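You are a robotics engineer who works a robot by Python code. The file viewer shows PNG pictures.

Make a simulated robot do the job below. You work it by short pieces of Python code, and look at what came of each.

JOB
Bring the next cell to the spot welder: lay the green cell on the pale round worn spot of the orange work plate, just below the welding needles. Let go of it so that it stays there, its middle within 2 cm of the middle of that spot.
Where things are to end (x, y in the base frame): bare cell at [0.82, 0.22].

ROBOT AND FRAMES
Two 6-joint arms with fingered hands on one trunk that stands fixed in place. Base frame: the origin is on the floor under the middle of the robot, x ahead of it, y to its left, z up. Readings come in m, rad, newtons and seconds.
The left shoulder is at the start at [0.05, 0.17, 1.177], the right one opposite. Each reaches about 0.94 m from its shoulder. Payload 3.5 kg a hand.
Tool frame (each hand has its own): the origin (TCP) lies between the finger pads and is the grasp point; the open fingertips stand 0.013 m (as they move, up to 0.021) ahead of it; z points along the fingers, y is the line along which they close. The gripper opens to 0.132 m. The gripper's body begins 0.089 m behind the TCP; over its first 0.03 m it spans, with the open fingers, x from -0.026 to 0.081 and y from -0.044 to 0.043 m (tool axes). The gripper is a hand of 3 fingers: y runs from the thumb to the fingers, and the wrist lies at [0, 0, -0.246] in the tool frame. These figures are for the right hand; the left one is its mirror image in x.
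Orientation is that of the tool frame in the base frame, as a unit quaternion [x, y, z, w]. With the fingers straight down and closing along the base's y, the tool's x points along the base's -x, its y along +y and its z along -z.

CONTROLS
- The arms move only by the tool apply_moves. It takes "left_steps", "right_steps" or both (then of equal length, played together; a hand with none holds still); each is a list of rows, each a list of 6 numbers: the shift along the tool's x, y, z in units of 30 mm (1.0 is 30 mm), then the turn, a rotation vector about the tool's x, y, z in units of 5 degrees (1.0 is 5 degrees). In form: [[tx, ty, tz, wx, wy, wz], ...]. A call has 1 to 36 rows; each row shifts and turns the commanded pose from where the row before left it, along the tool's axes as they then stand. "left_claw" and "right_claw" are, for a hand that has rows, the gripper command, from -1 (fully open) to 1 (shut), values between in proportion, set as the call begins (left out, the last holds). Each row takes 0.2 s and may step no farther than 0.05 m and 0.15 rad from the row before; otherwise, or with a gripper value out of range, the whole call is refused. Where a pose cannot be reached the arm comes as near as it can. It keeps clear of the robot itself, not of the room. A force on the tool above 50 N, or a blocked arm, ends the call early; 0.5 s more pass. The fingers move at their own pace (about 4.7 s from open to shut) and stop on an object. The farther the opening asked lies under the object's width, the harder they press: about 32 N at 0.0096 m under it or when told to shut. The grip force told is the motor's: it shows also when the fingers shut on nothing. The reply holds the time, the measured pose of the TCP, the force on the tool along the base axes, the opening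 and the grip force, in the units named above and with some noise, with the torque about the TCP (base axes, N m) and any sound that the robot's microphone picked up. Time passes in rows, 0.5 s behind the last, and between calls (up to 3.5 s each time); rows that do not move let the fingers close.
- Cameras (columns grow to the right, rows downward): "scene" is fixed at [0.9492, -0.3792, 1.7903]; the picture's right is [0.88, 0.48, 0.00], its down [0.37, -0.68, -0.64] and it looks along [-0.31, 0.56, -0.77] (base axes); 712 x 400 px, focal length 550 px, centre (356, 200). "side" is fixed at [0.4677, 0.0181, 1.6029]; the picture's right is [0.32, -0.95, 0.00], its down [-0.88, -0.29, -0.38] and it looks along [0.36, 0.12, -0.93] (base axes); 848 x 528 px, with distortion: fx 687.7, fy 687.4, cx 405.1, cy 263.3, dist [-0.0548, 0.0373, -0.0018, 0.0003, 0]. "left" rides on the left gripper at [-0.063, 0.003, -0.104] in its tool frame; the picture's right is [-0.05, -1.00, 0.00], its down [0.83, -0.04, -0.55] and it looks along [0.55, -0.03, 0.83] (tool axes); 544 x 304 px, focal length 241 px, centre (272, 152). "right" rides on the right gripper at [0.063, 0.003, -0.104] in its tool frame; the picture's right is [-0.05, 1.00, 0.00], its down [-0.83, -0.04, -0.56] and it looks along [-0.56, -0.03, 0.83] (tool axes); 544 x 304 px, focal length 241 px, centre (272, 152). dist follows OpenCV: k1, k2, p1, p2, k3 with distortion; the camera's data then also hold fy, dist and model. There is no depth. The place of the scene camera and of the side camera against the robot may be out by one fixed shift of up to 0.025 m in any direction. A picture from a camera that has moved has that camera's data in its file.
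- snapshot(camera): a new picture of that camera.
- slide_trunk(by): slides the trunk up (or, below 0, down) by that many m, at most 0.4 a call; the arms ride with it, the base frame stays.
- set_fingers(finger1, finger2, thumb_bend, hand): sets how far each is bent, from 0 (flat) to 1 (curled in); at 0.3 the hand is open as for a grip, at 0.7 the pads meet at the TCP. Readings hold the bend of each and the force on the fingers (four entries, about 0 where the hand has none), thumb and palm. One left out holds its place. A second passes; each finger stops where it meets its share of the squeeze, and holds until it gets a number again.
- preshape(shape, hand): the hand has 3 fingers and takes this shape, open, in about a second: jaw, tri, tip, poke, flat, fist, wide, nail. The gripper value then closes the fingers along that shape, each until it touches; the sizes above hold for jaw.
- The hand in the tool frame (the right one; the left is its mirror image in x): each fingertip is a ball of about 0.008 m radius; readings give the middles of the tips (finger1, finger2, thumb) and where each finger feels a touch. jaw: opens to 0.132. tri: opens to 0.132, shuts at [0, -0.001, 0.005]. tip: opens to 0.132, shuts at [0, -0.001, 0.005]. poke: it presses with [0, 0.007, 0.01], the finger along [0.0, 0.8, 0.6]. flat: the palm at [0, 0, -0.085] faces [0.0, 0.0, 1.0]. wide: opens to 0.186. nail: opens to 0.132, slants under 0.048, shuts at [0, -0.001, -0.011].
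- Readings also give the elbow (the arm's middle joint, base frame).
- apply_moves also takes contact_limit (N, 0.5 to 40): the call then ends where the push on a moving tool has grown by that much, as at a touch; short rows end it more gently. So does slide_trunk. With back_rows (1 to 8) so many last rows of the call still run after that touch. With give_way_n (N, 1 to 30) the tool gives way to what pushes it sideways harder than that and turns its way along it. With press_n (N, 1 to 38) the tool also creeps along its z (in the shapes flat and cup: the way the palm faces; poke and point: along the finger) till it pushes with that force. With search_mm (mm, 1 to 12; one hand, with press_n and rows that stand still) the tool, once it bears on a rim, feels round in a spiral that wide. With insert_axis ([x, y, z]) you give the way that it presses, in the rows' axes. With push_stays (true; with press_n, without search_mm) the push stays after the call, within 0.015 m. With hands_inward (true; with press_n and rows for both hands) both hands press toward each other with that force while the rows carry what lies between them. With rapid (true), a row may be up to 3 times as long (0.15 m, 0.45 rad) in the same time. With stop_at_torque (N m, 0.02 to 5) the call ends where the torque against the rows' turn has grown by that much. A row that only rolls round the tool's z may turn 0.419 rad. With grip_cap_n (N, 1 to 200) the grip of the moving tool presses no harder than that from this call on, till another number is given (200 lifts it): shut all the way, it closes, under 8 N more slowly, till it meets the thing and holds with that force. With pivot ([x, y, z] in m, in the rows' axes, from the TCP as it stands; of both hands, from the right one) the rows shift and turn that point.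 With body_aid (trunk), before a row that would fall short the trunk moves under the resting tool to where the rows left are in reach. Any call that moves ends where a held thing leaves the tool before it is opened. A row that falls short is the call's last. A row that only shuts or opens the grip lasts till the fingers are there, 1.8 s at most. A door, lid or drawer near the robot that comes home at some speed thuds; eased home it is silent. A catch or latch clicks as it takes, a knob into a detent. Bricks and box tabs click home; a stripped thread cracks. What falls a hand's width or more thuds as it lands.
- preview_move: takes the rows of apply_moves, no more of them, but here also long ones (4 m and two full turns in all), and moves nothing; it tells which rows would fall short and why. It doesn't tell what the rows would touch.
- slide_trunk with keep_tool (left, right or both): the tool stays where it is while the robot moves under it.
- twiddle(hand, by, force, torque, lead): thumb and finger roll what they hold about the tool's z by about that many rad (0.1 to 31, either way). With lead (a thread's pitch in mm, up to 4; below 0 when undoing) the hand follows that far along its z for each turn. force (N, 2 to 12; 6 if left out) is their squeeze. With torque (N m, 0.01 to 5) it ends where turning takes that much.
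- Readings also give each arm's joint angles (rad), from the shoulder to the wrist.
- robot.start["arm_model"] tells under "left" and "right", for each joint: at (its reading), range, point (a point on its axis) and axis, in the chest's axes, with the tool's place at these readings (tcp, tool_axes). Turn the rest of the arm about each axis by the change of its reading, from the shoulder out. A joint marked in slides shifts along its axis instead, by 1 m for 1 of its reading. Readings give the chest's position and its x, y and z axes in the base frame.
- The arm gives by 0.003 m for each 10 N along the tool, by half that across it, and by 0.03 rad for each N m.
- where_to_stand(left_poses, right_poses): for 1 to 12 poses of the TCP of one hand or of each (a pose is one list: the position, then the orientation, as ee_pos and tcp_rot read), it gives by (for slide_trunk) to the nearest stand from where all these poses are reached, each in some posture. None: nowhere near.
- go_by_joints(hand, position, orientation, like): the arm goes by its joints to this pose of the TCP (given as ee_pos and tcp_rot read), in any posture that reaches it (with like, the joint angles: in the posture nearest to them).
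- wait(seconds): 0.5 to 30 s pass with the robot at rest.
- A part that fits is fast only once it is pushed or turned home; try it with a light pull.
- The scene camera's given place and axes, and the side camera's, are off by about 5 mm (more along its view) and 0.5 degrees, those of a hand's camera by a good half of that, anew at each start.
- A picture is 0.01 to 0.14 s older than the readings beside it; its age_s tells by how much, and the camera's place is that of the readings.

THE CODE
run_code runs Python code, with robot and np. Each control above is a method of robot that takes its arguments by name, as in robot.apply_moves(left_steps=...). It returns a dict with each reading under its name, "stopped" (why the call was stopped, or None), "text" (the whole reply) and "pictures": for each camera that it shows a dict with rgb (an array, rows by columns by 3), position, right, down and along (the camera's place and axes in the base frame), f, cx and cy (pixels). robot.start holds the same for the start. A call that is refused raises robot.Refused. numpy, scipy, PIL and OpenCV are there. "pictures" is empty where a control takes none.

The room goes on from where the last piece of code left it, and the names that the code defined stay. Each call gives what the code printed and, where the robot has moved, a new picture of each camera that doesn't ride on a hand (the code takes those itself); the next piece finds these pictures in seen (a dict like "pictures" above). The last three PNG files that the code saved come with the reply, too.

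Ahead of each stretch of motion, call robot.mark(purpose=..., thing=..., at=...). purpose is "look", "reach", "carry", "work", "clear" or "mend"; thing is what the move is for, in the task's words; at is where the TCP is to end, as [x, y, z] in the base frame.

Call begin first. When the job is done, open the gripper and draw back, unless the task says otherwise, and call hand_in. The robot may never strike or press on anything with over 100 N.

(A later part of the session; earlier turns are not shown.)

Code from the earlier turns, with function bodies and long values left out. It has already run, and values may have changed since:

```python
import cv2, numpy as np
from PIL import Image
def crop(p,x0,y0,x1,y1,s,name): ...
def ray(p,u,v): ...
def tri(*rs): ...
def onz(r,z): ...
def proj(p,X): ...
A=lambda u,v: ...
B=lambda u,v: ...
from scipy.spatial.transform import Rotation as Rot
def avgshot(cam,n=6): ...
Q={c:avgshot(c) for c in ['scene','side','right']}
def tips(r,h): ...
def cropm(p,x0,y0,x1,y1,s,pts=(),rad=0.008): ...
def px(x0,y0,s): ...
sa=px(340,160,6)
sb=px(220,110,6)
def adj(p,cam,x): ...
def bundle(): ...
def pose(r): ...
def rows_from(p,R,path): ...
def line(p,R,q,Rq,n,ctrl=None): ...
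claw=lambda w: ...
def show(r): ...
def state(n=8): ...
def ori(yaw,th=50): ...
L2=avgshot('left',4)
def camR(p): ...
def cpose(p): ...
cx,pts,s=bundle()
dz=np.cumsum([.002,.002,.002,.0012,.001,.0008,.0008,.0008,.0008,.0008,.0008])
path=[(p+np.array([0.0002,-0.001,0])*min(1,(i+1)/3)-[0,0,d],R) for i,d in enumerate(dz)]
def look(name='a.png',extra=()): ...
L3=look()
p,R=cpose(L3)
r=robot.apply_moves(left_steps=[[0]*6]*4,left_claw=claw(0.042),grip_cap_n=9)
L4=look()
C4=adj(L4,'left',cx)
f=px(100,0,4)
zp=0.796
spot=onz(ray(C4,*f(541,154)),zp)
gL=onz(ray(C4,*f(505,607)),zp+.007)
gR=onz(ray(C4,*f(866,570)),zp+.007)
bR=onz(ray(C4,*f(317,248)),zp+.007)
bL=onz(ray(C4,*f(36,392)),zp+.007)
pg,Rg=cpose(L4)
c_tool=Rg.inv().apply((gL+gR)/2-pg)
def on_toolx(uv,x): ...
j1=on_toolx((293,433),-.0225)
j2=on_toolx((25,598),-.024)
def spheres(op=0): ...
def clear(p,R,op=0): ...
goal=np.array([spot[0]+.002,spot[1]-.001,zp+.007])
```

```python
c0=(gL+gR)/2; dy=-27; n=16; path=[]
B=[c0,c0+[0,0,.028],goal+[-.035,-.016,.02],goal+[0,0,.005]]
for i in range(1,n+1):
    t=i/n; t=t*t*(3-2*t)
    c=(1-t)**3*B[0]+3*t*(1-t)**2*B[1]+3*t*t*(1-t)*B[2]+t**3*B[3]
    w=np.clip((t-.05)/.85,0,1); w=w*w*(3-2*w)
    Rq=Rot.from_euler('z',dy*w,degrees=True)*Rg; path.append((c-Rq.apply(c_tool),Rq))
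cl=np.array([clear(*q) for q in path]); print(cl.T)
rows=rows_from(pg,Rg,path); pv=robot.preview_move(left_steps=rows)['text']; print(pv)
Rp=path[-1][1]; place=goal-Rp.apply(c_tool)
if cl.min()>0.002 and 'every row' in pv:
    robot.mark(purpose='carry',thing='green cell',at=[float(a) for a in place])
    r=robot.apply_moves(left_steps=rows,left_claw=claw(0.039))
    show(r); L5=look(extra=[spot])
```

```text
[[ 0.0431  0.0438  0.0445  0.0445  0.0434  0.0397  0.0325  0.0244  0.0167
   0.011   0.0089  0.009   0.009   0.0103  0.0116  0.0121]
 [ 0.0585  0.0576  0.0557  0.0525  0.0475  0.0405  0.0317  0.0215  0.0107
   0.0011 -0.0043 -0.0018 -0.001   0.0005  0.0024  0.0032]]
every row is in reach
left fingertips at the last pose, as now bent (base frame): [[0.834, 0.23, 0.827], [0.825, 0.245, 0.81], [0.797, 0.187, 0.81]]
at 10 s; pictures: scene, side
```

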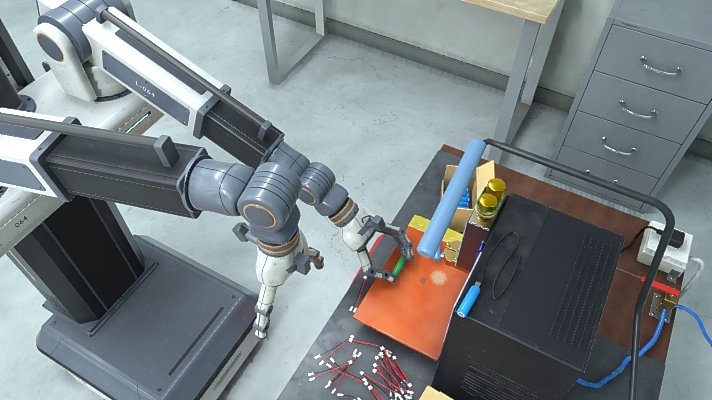

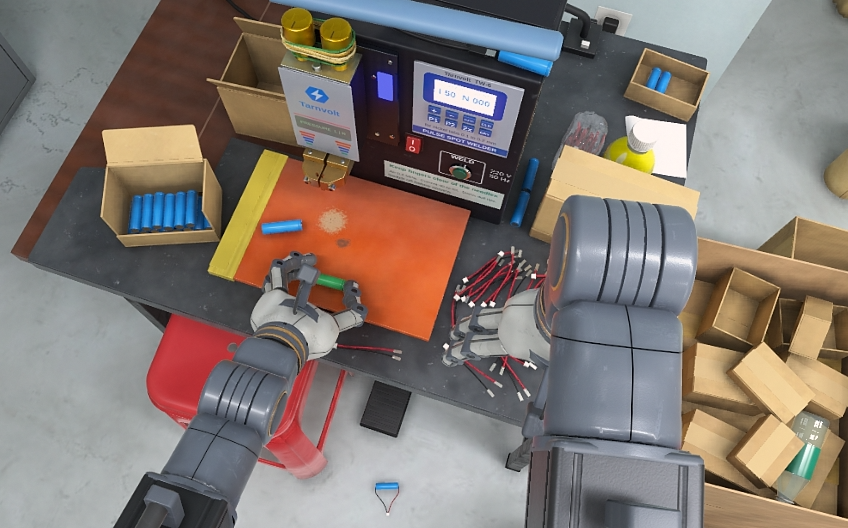

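```python
Q3={c:avgshot(c,8) for c in ['scene','side']}
Cs,Cd=adj(Q3['scene'],'scene',cx),adj(Q3['side'],'side',cx)
col=[pts['spot']*[1,1,0]+[0,0,z] for z in (0.83,0.84,0.85,0.86,0.87,0.88)]
Image.fromarray(np.vstack([np.hstack([cropm(Cs,418,236,468,286,14,c_,.0005),cropm(Cd,302,160,352,210,14,c_,.0005)]) for c_ in ((),col)])).save('a.png')
def mk(b1,b2,end=.003,n=16,dy=-27,w1=.85):
    B=[c0,c0+b1,goal+b2,goal+[0,0,end]]; path=[]
    for i in range(1,n+1):
        t=i/n; t=t*t*(3-2*t)
        c=(1-t)**3*B[0]+3*t*(1-t)**2*B[1]+3*t*t*(1-t)*B[2]+t**3*B[3]
        w=np.clip((t-.05)/w1,0,1); w=w*w*(3-2*w)
        Rq=Rot.from_euler('z',dy*w,degrees=True)*Rg; path.append((c-Rq.apply(c_tool),Rq))
    return path
for b2 in ([-.035,-.016,.004],[-.035,-.008,.004],[-.035,-.024,.004],[-.035,-.012,.008]):
    print(b2,np.array([clear(*q) for q in mk([0,0,.028],b2,n=32)]).min(0))
```

```text
[-0.035, -0.016, 0.004] [ 0.0026 -0.0003]
[-0.035, -0.008, 0.004] [0.0013 0.0025]
[-0.035, -0.024, 0.004] [ 0.0029 -0.0031]
[-0.035, -0.012, 0.008] [0.0035 0.0006]
at 10 s; pictures: a.png
```

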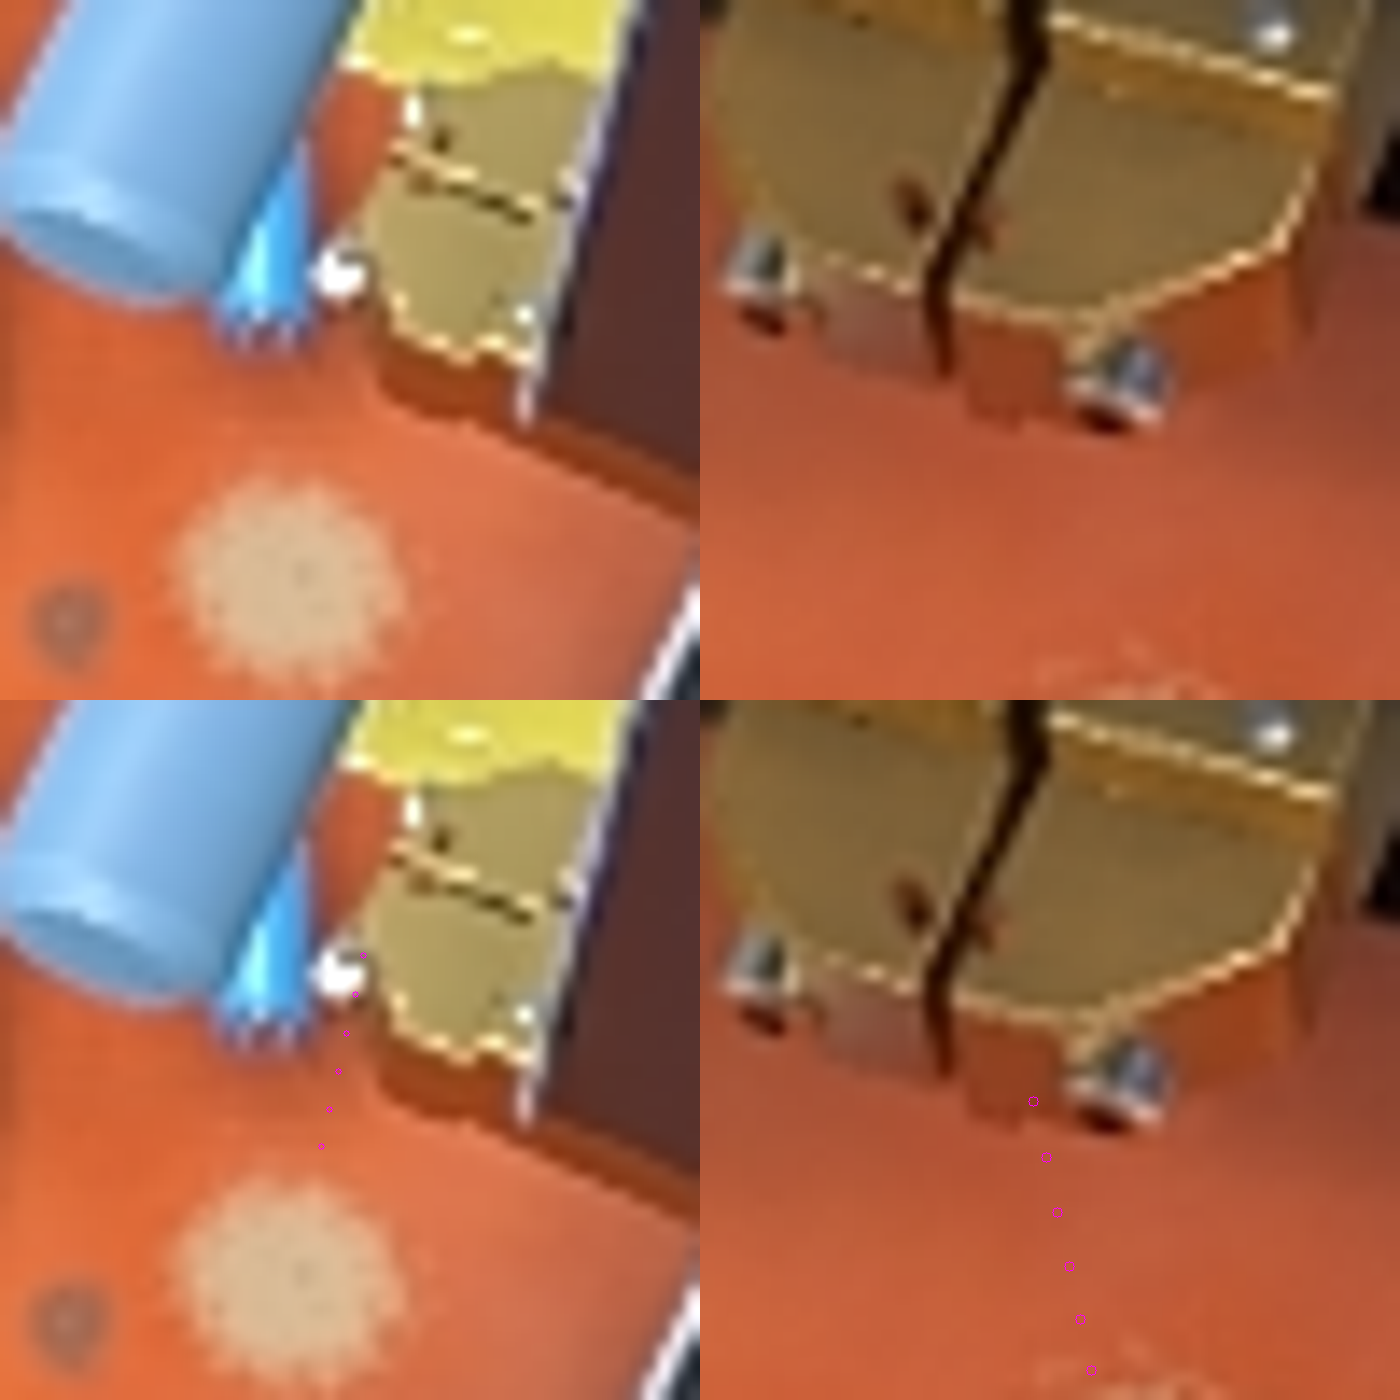

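```python
fs=px(418,236,14); fd=px(302,160,14)
n1=tri(ray(Cs,*fs(440,135)),ray(Cd,*fd(215,205))); n2=tri(ray(Cs,*fs(422,183)),ray(Cd,*fd(285,228))); print(n1,n2)
o,d=ray(Cd,*fd(298,428))
for x in (0.813,0.817,0.821,0.825): print('tip if x=',x,(o+d*(x-o[0])/d[0]).round(4))
ftop=onz(ray(Cd,*fd(235,290)),n1[0][2]-.001); o,d=ray(Cd,*fd(245,378)); print('front top',ftop,'bottom',o+d*(ftop[0]-o[0])/d[0])
SP={op:spheres(op) for op in (0,.006)}
boxes=(([.806,.193,.88],[.85,.252,.912]),([.812,.216,.856],[.826,.230,.89]),([.843,.185,.905],[.89,.26,1.1]))
def clear(p,R,op=0):
    X=p+R.apply(np.array([c for c,_ in SP[op]])); rr=np.array([q for _,q in SP[op]])
    t=np.clip((X-bL)@(bR-bL)/((bR-bL)@(bR-bL)),0,1)
    db=(np.linalg.norm(X-bL-t[:,None]*(bR-bL),axis=1)-.007-rr).min()
    dk=min((np.linalg.norm(X-np.clip(X,lo,hi),axis=1)-rr).min() for lo,hi in boxes)
    return round(db,4),round(dk,4)
res=[]
for by in (0,-.008,-.016,-.024):
  for bz in (.004,.01,.016,.022):
    for w1 in (.5,.7,.85):
      for dy in (-27,-32):
        c=np.array([clear(*q) for q in mk([0,0,.028],[-.03,by,bz],end=.004,n=24,w1=w1,dy=dy)]).min(0); res.append((c.min(),by,bz,w1,dy,c))
for x in sorted(res,key=lambda a:-a[0])[:10]: print(x)
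```

```text
(array([0.8175, 0.2291, 0.9002]), [0.0, 0.0]) (array([0.8183, 0.2231, 0.8973]), [0.0006, 0.0006])
tip if x= 0.813 [0.813  0.2231 0.8731]
tip if x= 0.817 [0.817  0.2256 0.8646]
tip if x= 0.821 [0.821  0.2281 0.8561]
tip if x= 0.825 [0.825  0.2306 0.8476]
front top [0.8111 0.225  0.8992] bottom [0.8111     0.22593855 0.8836138 ]
(np.float64(0.003), -0.016, 0.004, 0.85, -27, array([0.0037, 0.003 ]))
(np.float64(0.0029), 0, 0.01, 0.85, -32, array([0.0031, 0.0029]))
(np.float64(0.0029), -0.008, 0.004, 0.5, -32, array([0.0041, 0.0029]))
(np.float64(0.0029), -0.008, 0.004, 0.7, -32, array([0.0041, 0.0029]))
(np.float64(0.0029), -0.008, 0.004, 0.85, -32, array([0.0033, 0.0029]))
(np.float64(0.0029), -0.016, 0.004, 0.5, -27, array([0.0037, 0.0029]))
(np.float64(0.0029), -0.016, 0.004, 0.7, -27, array([0.0037, 0.0029]))
(np.float64(0.0028), 0, 0.01, 0.5, -27, array([0.0028, 0.0035]))
(np.float64(0.0028), 0, 0.01, 0.5, -32, array([0.0042, 0.0028]))
(np.float64(0.0028), 0, 0.01, 0.7, -27, array([0.0028, 0.0035]))
at 10 s; pictures: none, as the robot has not moved
```

```python
boxes=(([.807,.207,.882],[.85,.245,.905]),([.818,.196,.882],[.85,.256,.905]),([.832,.196,.882],[.85,.256,.915]),([.813,.218,.857],[.824,.232,.89]),([.843,.185,.905],[.89,.265,1.1]))
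res=[]
for gy in (-.001,-.003):
 goal=np.array([spot[0]+.002,spot[1]+gy,zp+.007])
 for by in (0,-.008,-.016,-.024):
  for bz in (.004,.01,.016,.022):
    for w1 in (.6,.85):
      for dy in (-27,-32):
        c=np.array([clear(*q) for q in mk([0,0,.028],[-.03,by,bz],end=.004,n=24,w1=w1,dy=dy)]).min(0); res.append((c.min(),gy,by,bz,w1,dy,c))
for x in sorted(res,key=lambda a:-a[0])[:10]: print(x)
p,R=mk([0,0,.028],[-.03,-.016,.01],end=.004)[-1]
for c,rr in SP[0]:
    X=p+R.apply(c); d=[np.linalg.norm(X-np.clip(X,lo,hi))-rr for lo,hi in boxes]
    if min(d)<.016: print(c.round(3),rr,X.round(3),np.round(d,3))
```

```text
(np.float64(0.0041), -0.001, 0, 0.016, 0.6, -27, array([0.0046, 0.0041]))
(np.float64(0.0039), -0.001, 0, 0.016, 0.85, -27, array([0.0039, 0.0042]))
(np.float64(0.0037), -0.003, 0, 0.01, 0.6, -27, array([0.0037, 0.0037]))
(np.float64(0.0034), -0.001, 0, 0.01, 0.6, -32, array([0.0042, 0.0034]))
(np.float64(0.0033), -0.001, -0.008, 0.004, 0.85, -32, array([0.0033, 0.0033]))
(np.float64(0.0033), -0.003, -0.008, 0.004, 0.6, -27, array([0.0036, 0.0033]))
(np.float64(0.0032), -0.001, 0, 0.022, 0.85, -27, array([0.0059, 0.0032]))
(np.float64(0.0032), -0.001, -0.008, 0.01, 0.85, -27, array([0.0041, 0.0032]))
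(np.float64(0.0032), -0.003, 0, 0.004, 0.6, -32, array([0.0032, 0.0037]))
(np.float64(0.0032), -0.003, -0.008, 0.004, 0.85, -27, array([0.0032, 0.0033]))
[-0.012  0.036 -0.008] 0.0085 [0.83  0.241 0.837] [0.037 0.037 0.037 0.014 0.061]
[-0.012  0.038 -0.013] 0.0085 [0.827 0.243 0.84 ] [0.034 0.034 0.034 0.013 0.059]
[-0.012  0.04  -0.017] 0.0085 [0.825 0.246 0.843] [0.031 0.031 0.031 0.012 0.056]
[-0.012  0.04  -0.017] 0.01 [0.825 0.246 0.843] [0.029 0.029 0.03  0.01  0.055]
[-0.012  0.041 -0.023] 0.01 [0.821 0.249 0.847] [0.025 0.025 0.027 0.01  0.052]
[-0.012  0.042 -0.03 ] 0.01 [0.818 0.252 0.851] [0.022 0.021 0.024 0.011 0.049]
[-0.012  0.044 -0.036] 0.01 [0.814 0.256 0.855] [0.019 0.017 0.022 0.014 0.047]
[-0.012  0.045 -0.042] 0.01 [0.81  0.259 0.86 ] [0.016 0.014 0.021 0.017 0.046]
[-0.012  0.046 -0.049] 0.01 [0.807 0.262 0.864] [0.015 0.012 0.022 0.021 0.045]
[-0.012  0.046 -0.049] 0.012 [0.807 0.262 0.864] [0.013 0.01  0.02  0.019 0.043]
[-0.012  0.044 -0.057] 0.012 [0.8   0.262 0.869] [0.011 0.012 0.024 0.021 0.045]
[-0.012  0.041 -0.065] 0.012 [0.793 0.262 0.873] [0.012 0.016 0.029 0.025 0.048]
[-0.012  0.04  -0.017] 0.0135 [0.825 0.246 0.843] [0.026 0.026 0.026 0.007 0.051]
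[-0.012  0.046 -0.049] 0.016 [0.807 0.262 0.864] [0.009 0.006 0.016 0.015 0.039]
at 10 s; pictures: none, as the robot has not moved
```

```python
goal=np.array([spot[0]+.002,spot[1]-.0005,zp+.007])
path=mk([0,0,.028],[-.03,0,.016],end=.004,n=16,w1=.6,dy=-27)
print(np.array([clear(*q) for q in path]).min(0))
rows=rows_from(pg,Rg,path); Rp=path[-1][1]; place=goal-Rp.apply(c_tool)
robot.mark(purpose='carry',thing='green cell',at=[float(a) for a in place])
r=robot.apply_moves(left_steps=rows,contact_limit=4)
print(place); show(r); L5=look(extra=[spot])
```

```text
[0.0048 0.0044]
[0.8106023  0.21501224 0.8129029 ]
stopped None
ee_pos [0.811, 0.2141, 0.8156]
tcp_rot [0.278, 0.862, -0.05, 0.42]
wrist_force [0.1, 0.1, -1.1]
moment [-0.01, 0.0, 0.03]
finger_gap 0.0409
finger_force 2.1
bend [0.6, 0.55, 0.58]
finger forces [0.0, 3.5, 0.0, 0.0, 3.5, 0.0]
fingertips [[-0.0122, 0.0243, 0.0052], [0.0125, 0.0319, 0.0054], [0.0002, -0.0299, 0.0042]]
joint angles [0.204, 1.248, 0.0, 0.213, 0.834, -0.66, 0.22]
tips [[0.8333 0.2275 0.825 ]
 [0.8253 0.2446 0.8074]
 [0.7982 0.1877 0.8083]]
pose [0.8099 0.2144 0.8162] [-0.2774 -0.8627  0.0495 -0.4199] tips [[0.8322 0.2279 0.8256]
 [0.8241 0.245  0.808 ]
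 [0.7972 0.188  0.8089]]
at 15 s; pictures: scene, side, a.png
```

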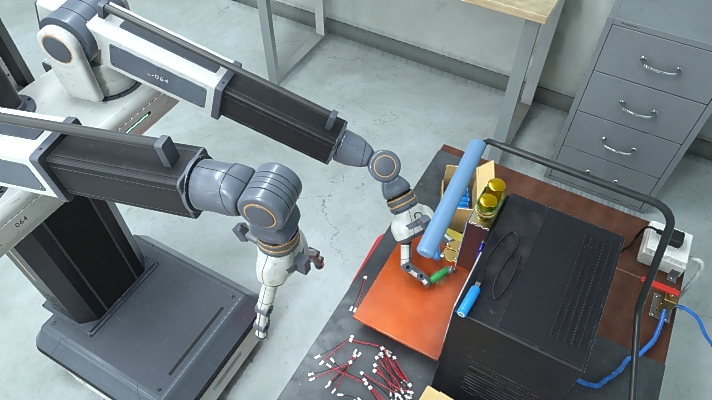

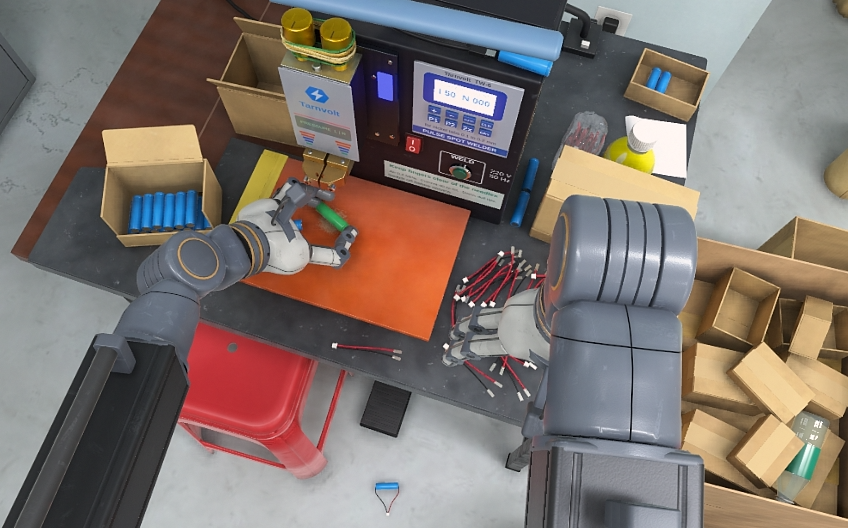

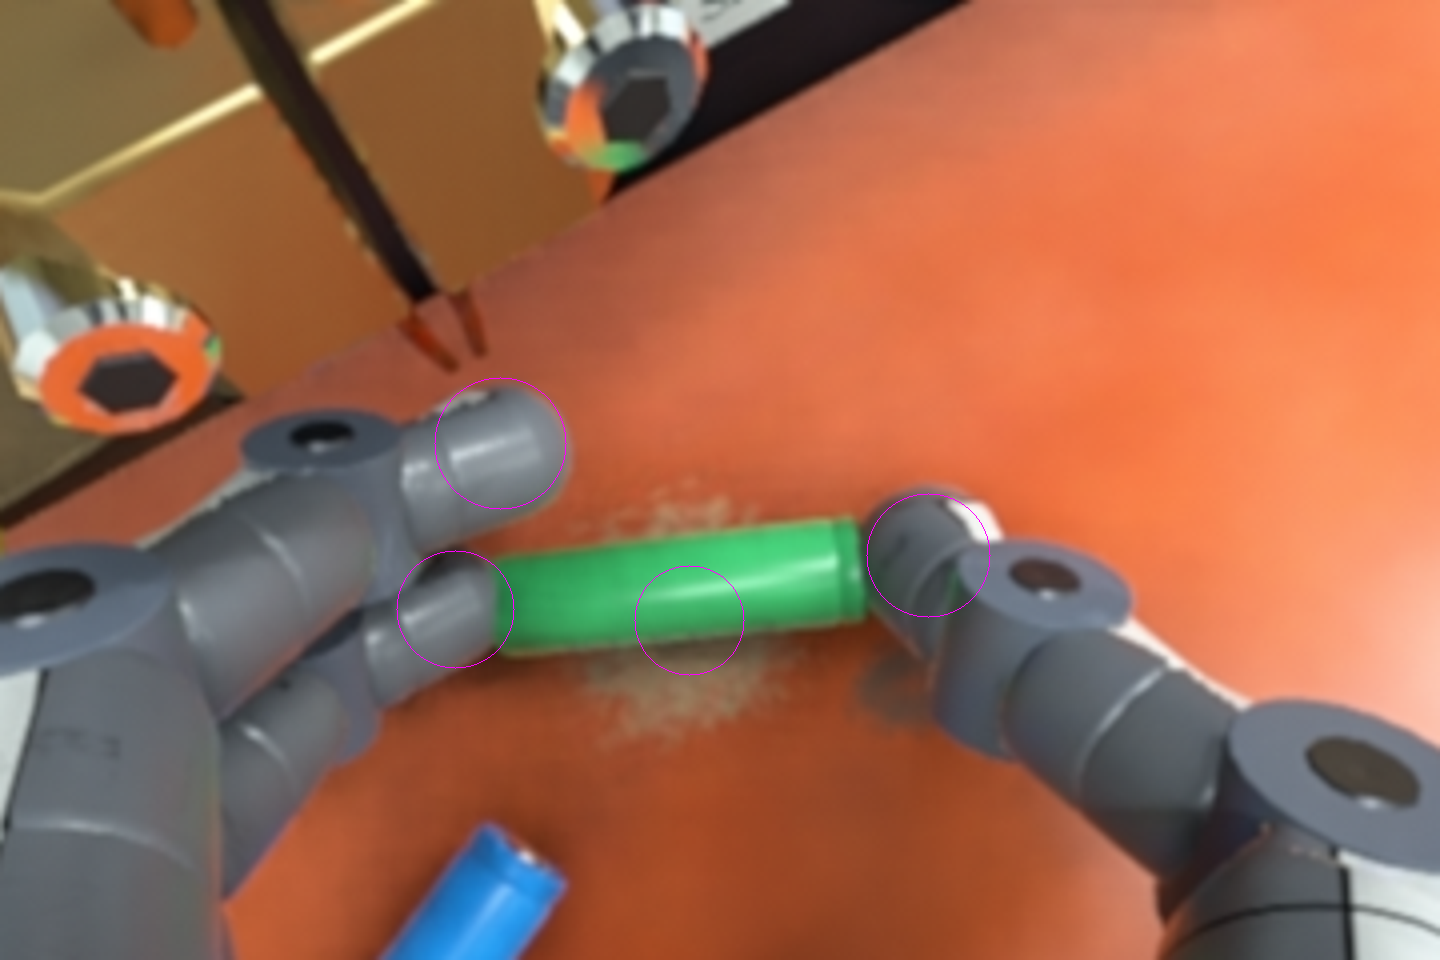

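```python
p,R=cpose(L5)
dz=np.cumsum([.0012,.001,.0007,.0005,.0004,.0004,.0004,.0004])
r=robot.apply_moves(left_steps=rows_from(p,R,[(p+np.array([.001,.0005,0])*min(1,(i+1)/2)-[0,0,d],R) for i,d in enumerate(dz)]),contact_limit=2)
show(r); L6=look(extra=[spot])
```

```text
stopped stopped in row 8 (left hand): the force on the tool changed by as much as was asked; the commanded pose now lies on the row's line, as far along as the tool got
ee_pos [0.8109, 0.2146, 0.8119]
tcp_rot [0.277, 0.862, -0.05, 0.421]
wrist_force [-0.1, 0.2, 2.7]
moment [-0.02, 0.02, 0.02]
finger_gap 0.0418
finger_force 2.8
bend [0.59, 0.55, 0.57]
finger forces [0.0, 3.0, 0.0, 0.0, 4.5, 0.0]
fingertips [[-0.0117, 0.0281, 0.0046], [0.0125, 0.0319, 0.0054], [0.0001, -0.0311, 0.0036]]
joint angles [0.208, 1.243, 0.0, 0.215, 0.841, -0.658, 0.211]
tips [[0.8345 0.2317 0.8219]
 [0.8251 0.2452 0.8037]
 [0.7972 0.1873 0.8049]]
pose [0.8114 0.2169 0.8124] [-0.2777 -0.8623  0.05   -0.4204] tips [[0.835  0.2339 0.8224]
 [0.8256 0.2474 0.8042]
 [0.7976 0.1896 0.8055]]
at 17 s; pictures: scene, side, a.png
```

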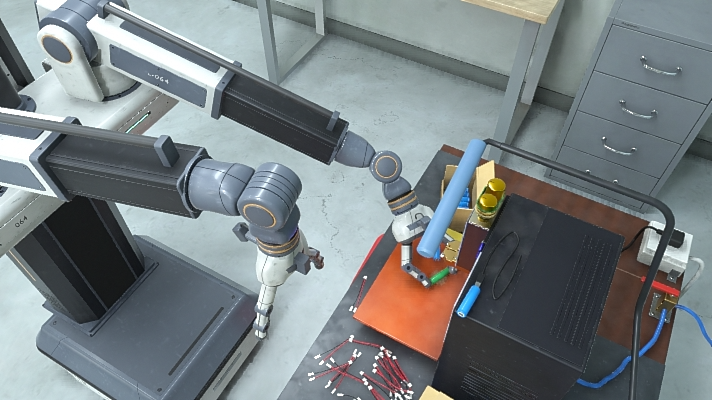

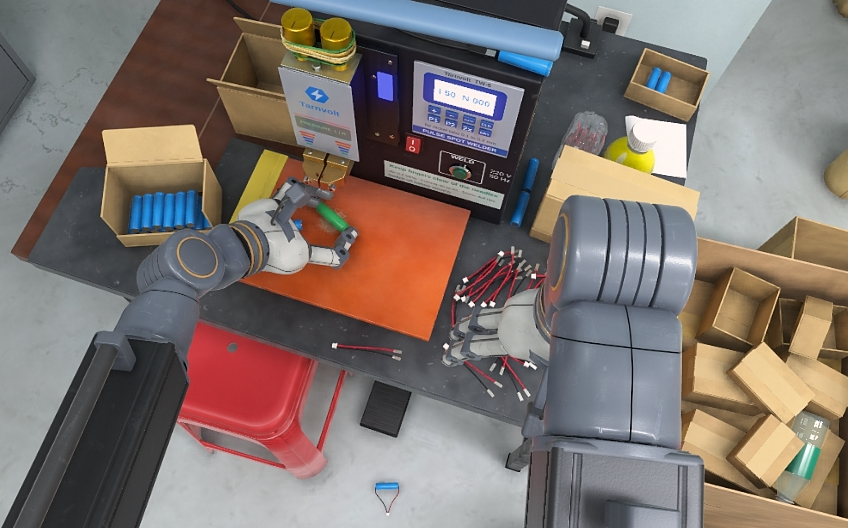

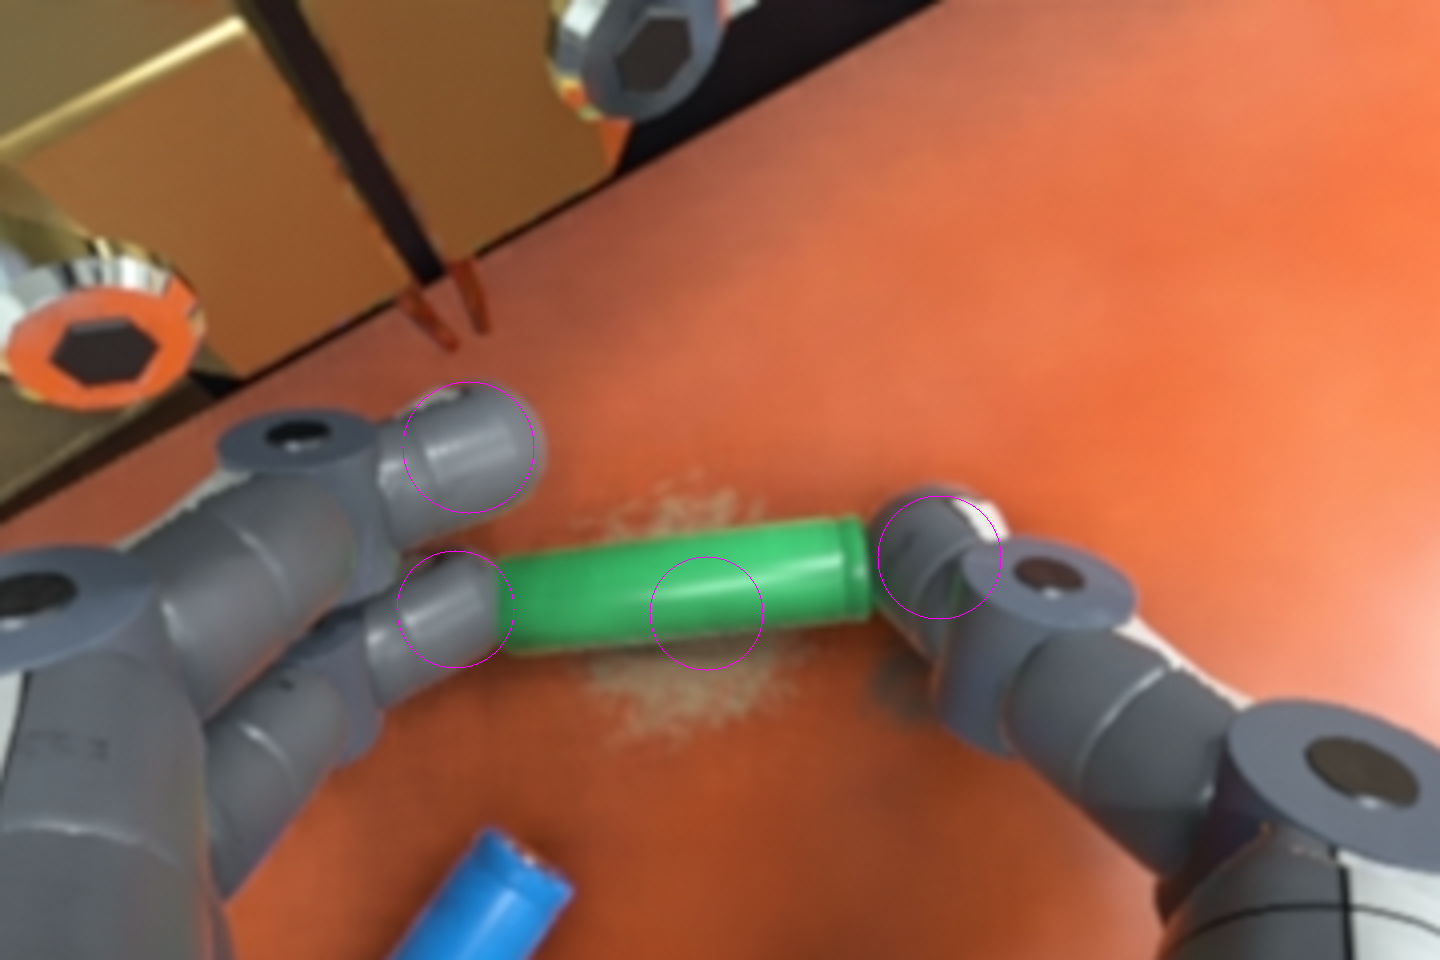

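```python
p,R=cpose(L6); p=(p+np.array(r['left_ee_pos']))/2
robot.mark(purpose='clear',thing='green cell',at=[float(a) for a in p+[0,0,.001]])
r=robot.apply_moves(left_steps=rows_from(p,R,[(p+[0,0,d],R) for d in (.0003,.0006,.001)]),left_claw=claw(0.061))
show(r); L7=look(extra=[spot])
p,R=cpose(L7)
def retreat(b1,b2,end,n=16):
    B=[p,p+b1,p+b2,p+end]; out=[]
    for i in range(1,n+1):
        t=i/n; t=t*t*(3-2*t)
        out.append(((1-t)**3*B[0]+3*t*(1-t)**2*B[1]+3*t*t*(1-t)*B[2]+t**3*B[3],R))
    return out
gc=place+Rp.apply(c_tool); gd=Rot.from_euler('z',-25.5,degrees=True).apply([0,1,0])
def cgreen(p,R):
    X=p+R.apply(np.array([c for c,_ in SP[.006]]))-gc; rr=np.array([q for _,q in SP[.006]])
    a=X@gd; rad=np.linalg.norm(X-a[:,None]*gd,axis=1)
    return (np.hypot(np.maximum(abs(a)-.0245,0),np.maximum(rad-.007,0))-rr).min()
for az in (15,20,25,30):
  for el in (20,28,36,44):
    d=np.array([-np.cos(np.radians(az))*np.cos(np.radians(el)),np.sin(np.radians(az))*np.cos(np.radians(el)),np.sin(np.radians(el))])
    pa=retreat(d*.07,d*.13,np.array([-.19,.08,.12]),60)
    print(az,el,np.array([clear(*q,.006) for q in pa]).min(0),round(min(cgreen(*q) for q in pa),4))
```

```text
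stopped None
ee_pos [0.8123, 0.215, 0.8137]
tcp_rot [0.277, 0.862, -0.051, 0.421]
wrist_force [0.4, 0.7, 2.1]
moment [-0.06, 0.03, -0.03]
finger_gap 0.0628
finger_force 0.0
bend [0.52, 0.51, 0.5]
finger forces [0.0, 0.1, 0.0, 0.0, 2.3, 0.0]
fingertips [[-0.0119, 0.0381, 0.0047], [0.0118, 0.0387, 0.0057], [-0.0001, -0.0422, 0.0046]]
joint angles [0.208, 1.244, 0.0, 0.215, 0.84, -0.66, 0.215]
tips [[0.8413 0.2404 0.8252]
 [0.8306 0.2509 0.8068]
 [0.7936 0.178  0.8047]]
pose [0.8119 0.2154 0.8135] [-0.2767 -0.8625  0.0505 -0.4207] tips [[0.8408 0.2408 0.825 ]
 [0.8302 0.2513 0.8066]
 [0.7932 0.1784 0.8045]]
15 20 [0.0027 0.0095] 0.0029
15 28 [0.0071 0.0095] 0.003
15 36 [0.0109 0.0093] 0.0032
15 44 [0.0144 0.0081] 0.0034
20 20 [0.0037 0.0095] 0.0035
20 28 [0.008  0.0095] 0.0036
20 36 [0.0116 0.0093] 0.0037
20 44 [0.0148 0.0087] 0.0037
25 20 [0.0048 0.0095] 0.004
25 28 [0.0091 0.0095] 0.0041
25 36 [0.0125 0.0094] 0.0041
25 44 [0.0149 0.0089] 0.0041
30 20 [0.0061 0.0095] 0.0041
30 28 [0.0103 0.0095] 0.0041
30 36 [0.0135 0.0094] 0.0041
30 44 [0.0149 0.009 ] 0.0041
at 19 s; pictures: scene, side, a.png
```

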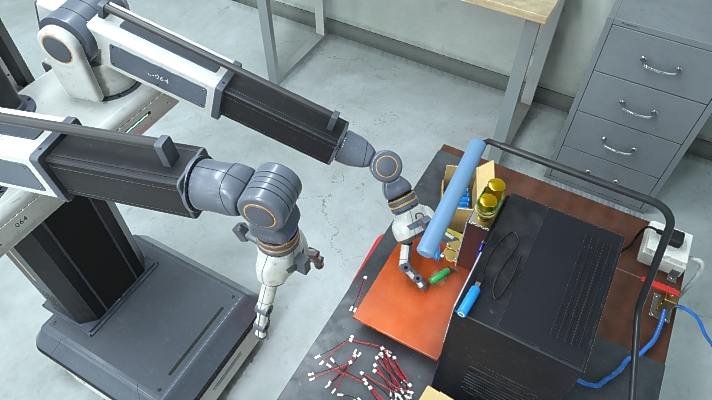

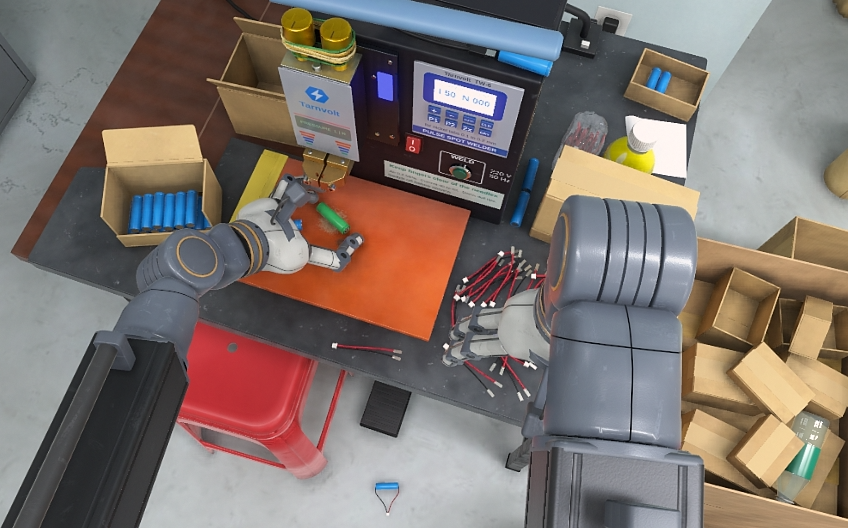

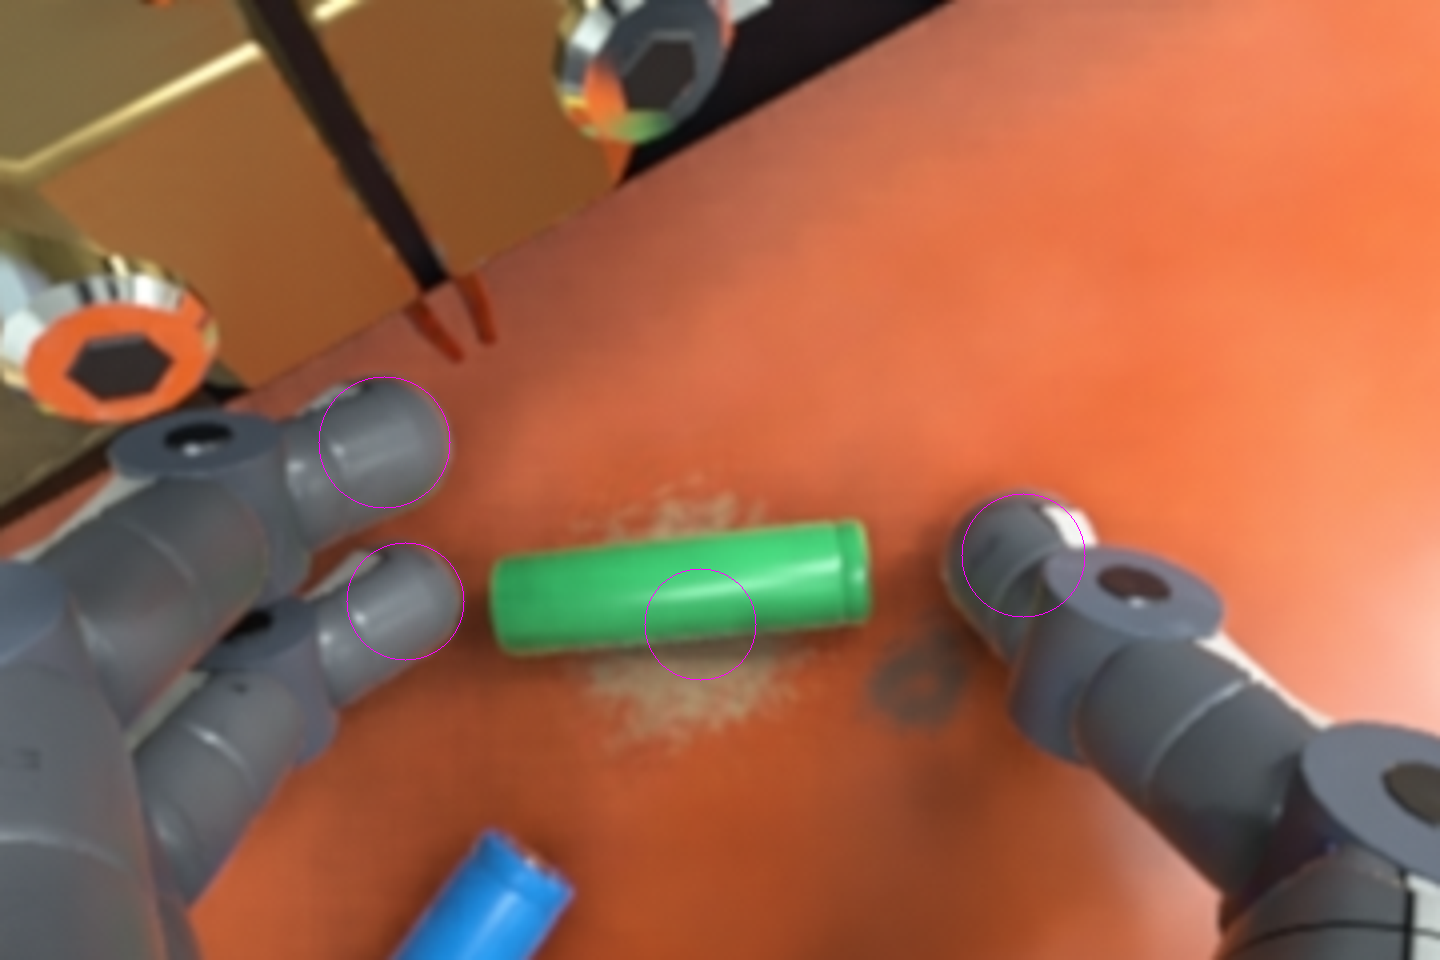

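```python
az,el=27,39
d=np.array([-np.cos(np.radians(az))*np.cos(np.radians(el)),np.sin(np.radians(az))*np.cos(np.radians(el)),np.sin(np.radians(el))])
pa=retreat(d*.07,d*.14,np.array([-.165,.06,.14]),14)
rows=rows_from(p,R,pa); pv=robot.preview_move(left_steps=rows)['text']; print(pv)
if 'every row' in pv:
    robot.mark(purpose='clear',thing='green cell',at=[float(a) for a in pa[-1][0]])
    r=robot.apply_moves(left_steps=rows,left_claw=-1); show(r); print(r['text'][-200:])
F={c:avgshot(c,4) for c in ['side','scene','left']}
def blob(p,near,kind,rad=35):
    h=cv2.cvtColor(p['rgb'],cv2.COLOR_RGB2HSV); lo,hi={'g':(45,85),'b':(92,118)}[kind]
    m=(h[...,0]>lo)&(h[...,0]<hi)&(h[...,1]>60); v,u=np.nonzero(m); k=np.hypot(u-near[0],v-near[1])<rad
    return u[k].mean(),v[k].mean()
for c,sp in(('side',sb(677,667)),('scene',sa(592,706))):
    C=adj(F[c],c,cx); g=onz(ray(C,*blob(F[c],proj(C,spot),'g')),zp+.007); s_=onz(ray(C,*sp),zp)
    print(c,'cell',g,'spot',s_,'off',np.linalg.norm((g-s_)[:2]).round(4))
print('blue px before/after',blob(Q['side'],(282,227),'b'),blob(F['side'],(282,227),'b'))
crop(F['side'],220,110,420,320,5,'a.png'); crop(F['left'],0,0,544,304,2,'b.png')
```

```text
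every row is in reach
left fingertips at the last pose, as now bent (base frame): [[0.675, 0.299, 0.964], [0.664, 0.31, 0.946], [0.627, 0.237, 0.944]]
stopped None
ee_pos [0.6455, 0.2742, 0.9508]
tcp_rot [0.278, 0.862, -0.05, 0.42]
wrist_force [-1.0, 0.4, 0.5]
moment [-0.01, 0.03, -0.01]
finger_gap 0.1308
finger_force 0.1
bend [0.3, 0.3, 0.3]
finger forces [0.1, 0.1, 0.0, 0.0, 0.1, 0.0]
fingertips [[-0.0119, 0.074, 0.0057], [0.0125, 0.0743, 0.0052], [0.0002, -0.075, 0.0039]]
joint angles [0.405, 1.429, 0.0, 0.045, 0.791, -0.925, 0.215]
tips [[0.6939 0.3294 0.967 ]
 [0.6817 0.3404 0.949 ]
 [0.609  0.21   0.9371]]
out the tool's z of: [3.142, -2.793]
trunk travel left (down, up): [-0.662, 0.048]
chest position: [0.002, 0.0006, 1.1769]
chest axes: [[1.0, 0.0, -0.0009], [0.0, 1.0, -0.0004], [0.0009, 0.0004, 1.0]]
side cell [0.8131 0.218  0.803 ] spot [0.8114 0.2181 0.796 ] off 0.0017
scene cell [0.8149 0.2164 0.803 ] spot [0.8135 0.2164 0.796 ] off 0.0014
blue px before/after (np.float64(281.3899521531101), np.float64(226.4688995215311)) (np.float64(281.3429256594724), np.float64(226.46282973621103))
at 22 s; pictures: scene, side, a.png, b.png
```

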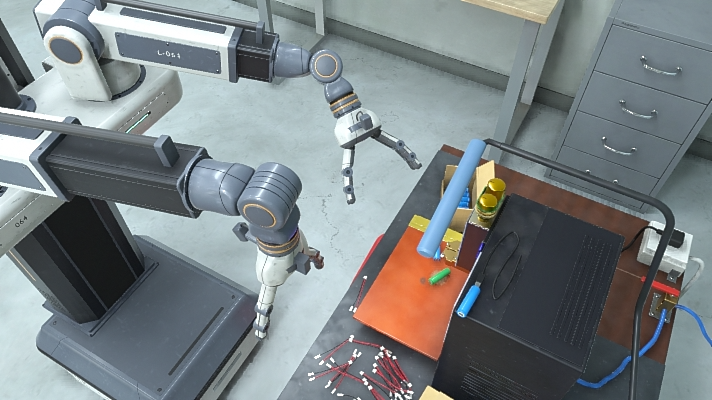

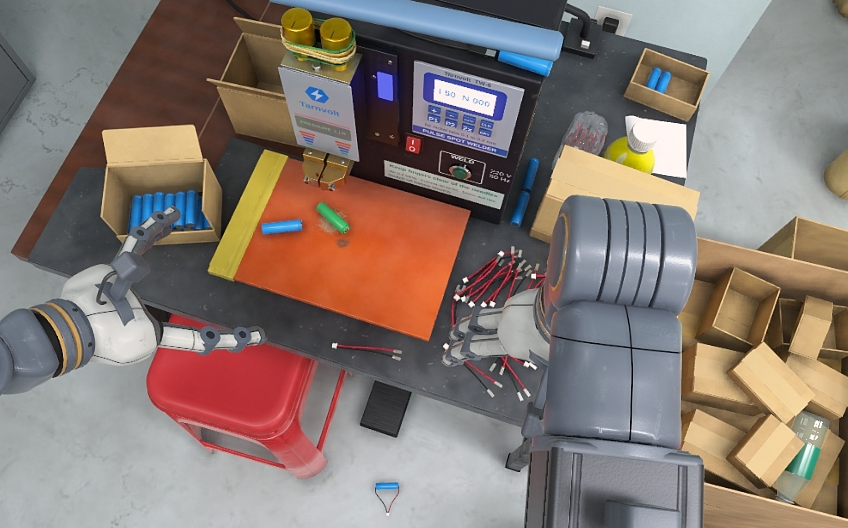

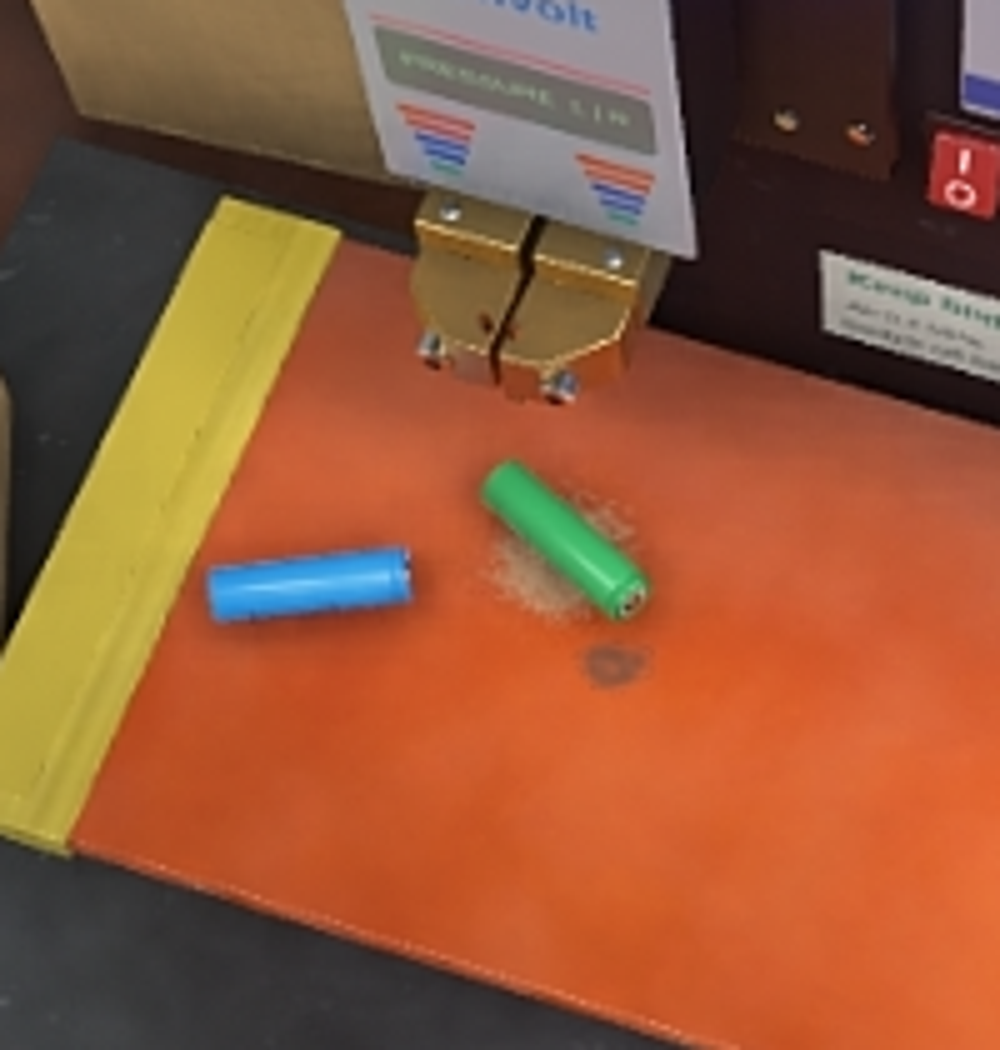

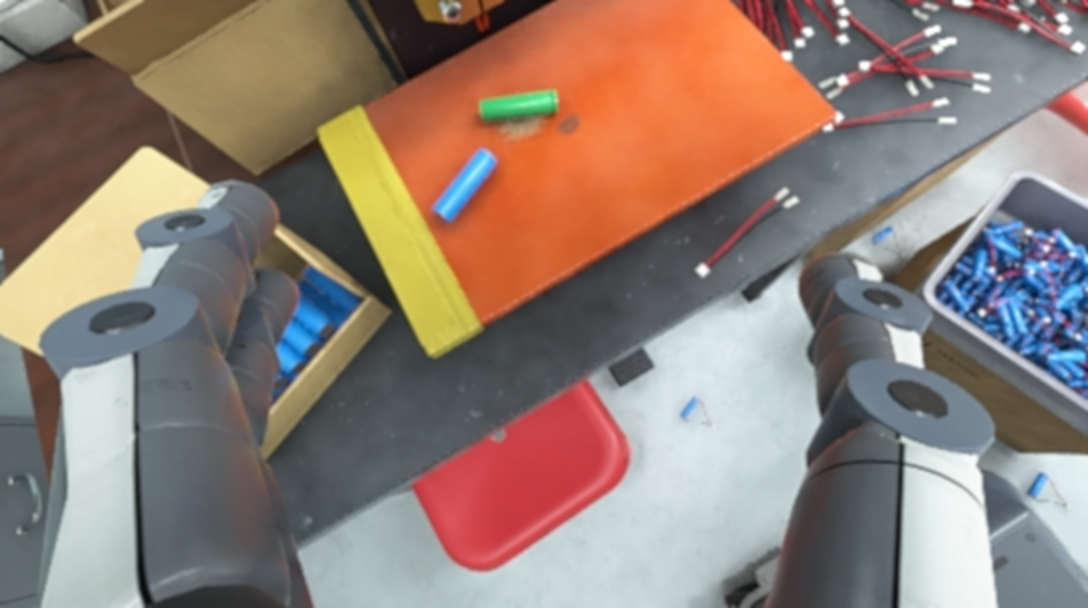

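Request:
hand_in()

```text
Handed in.
```

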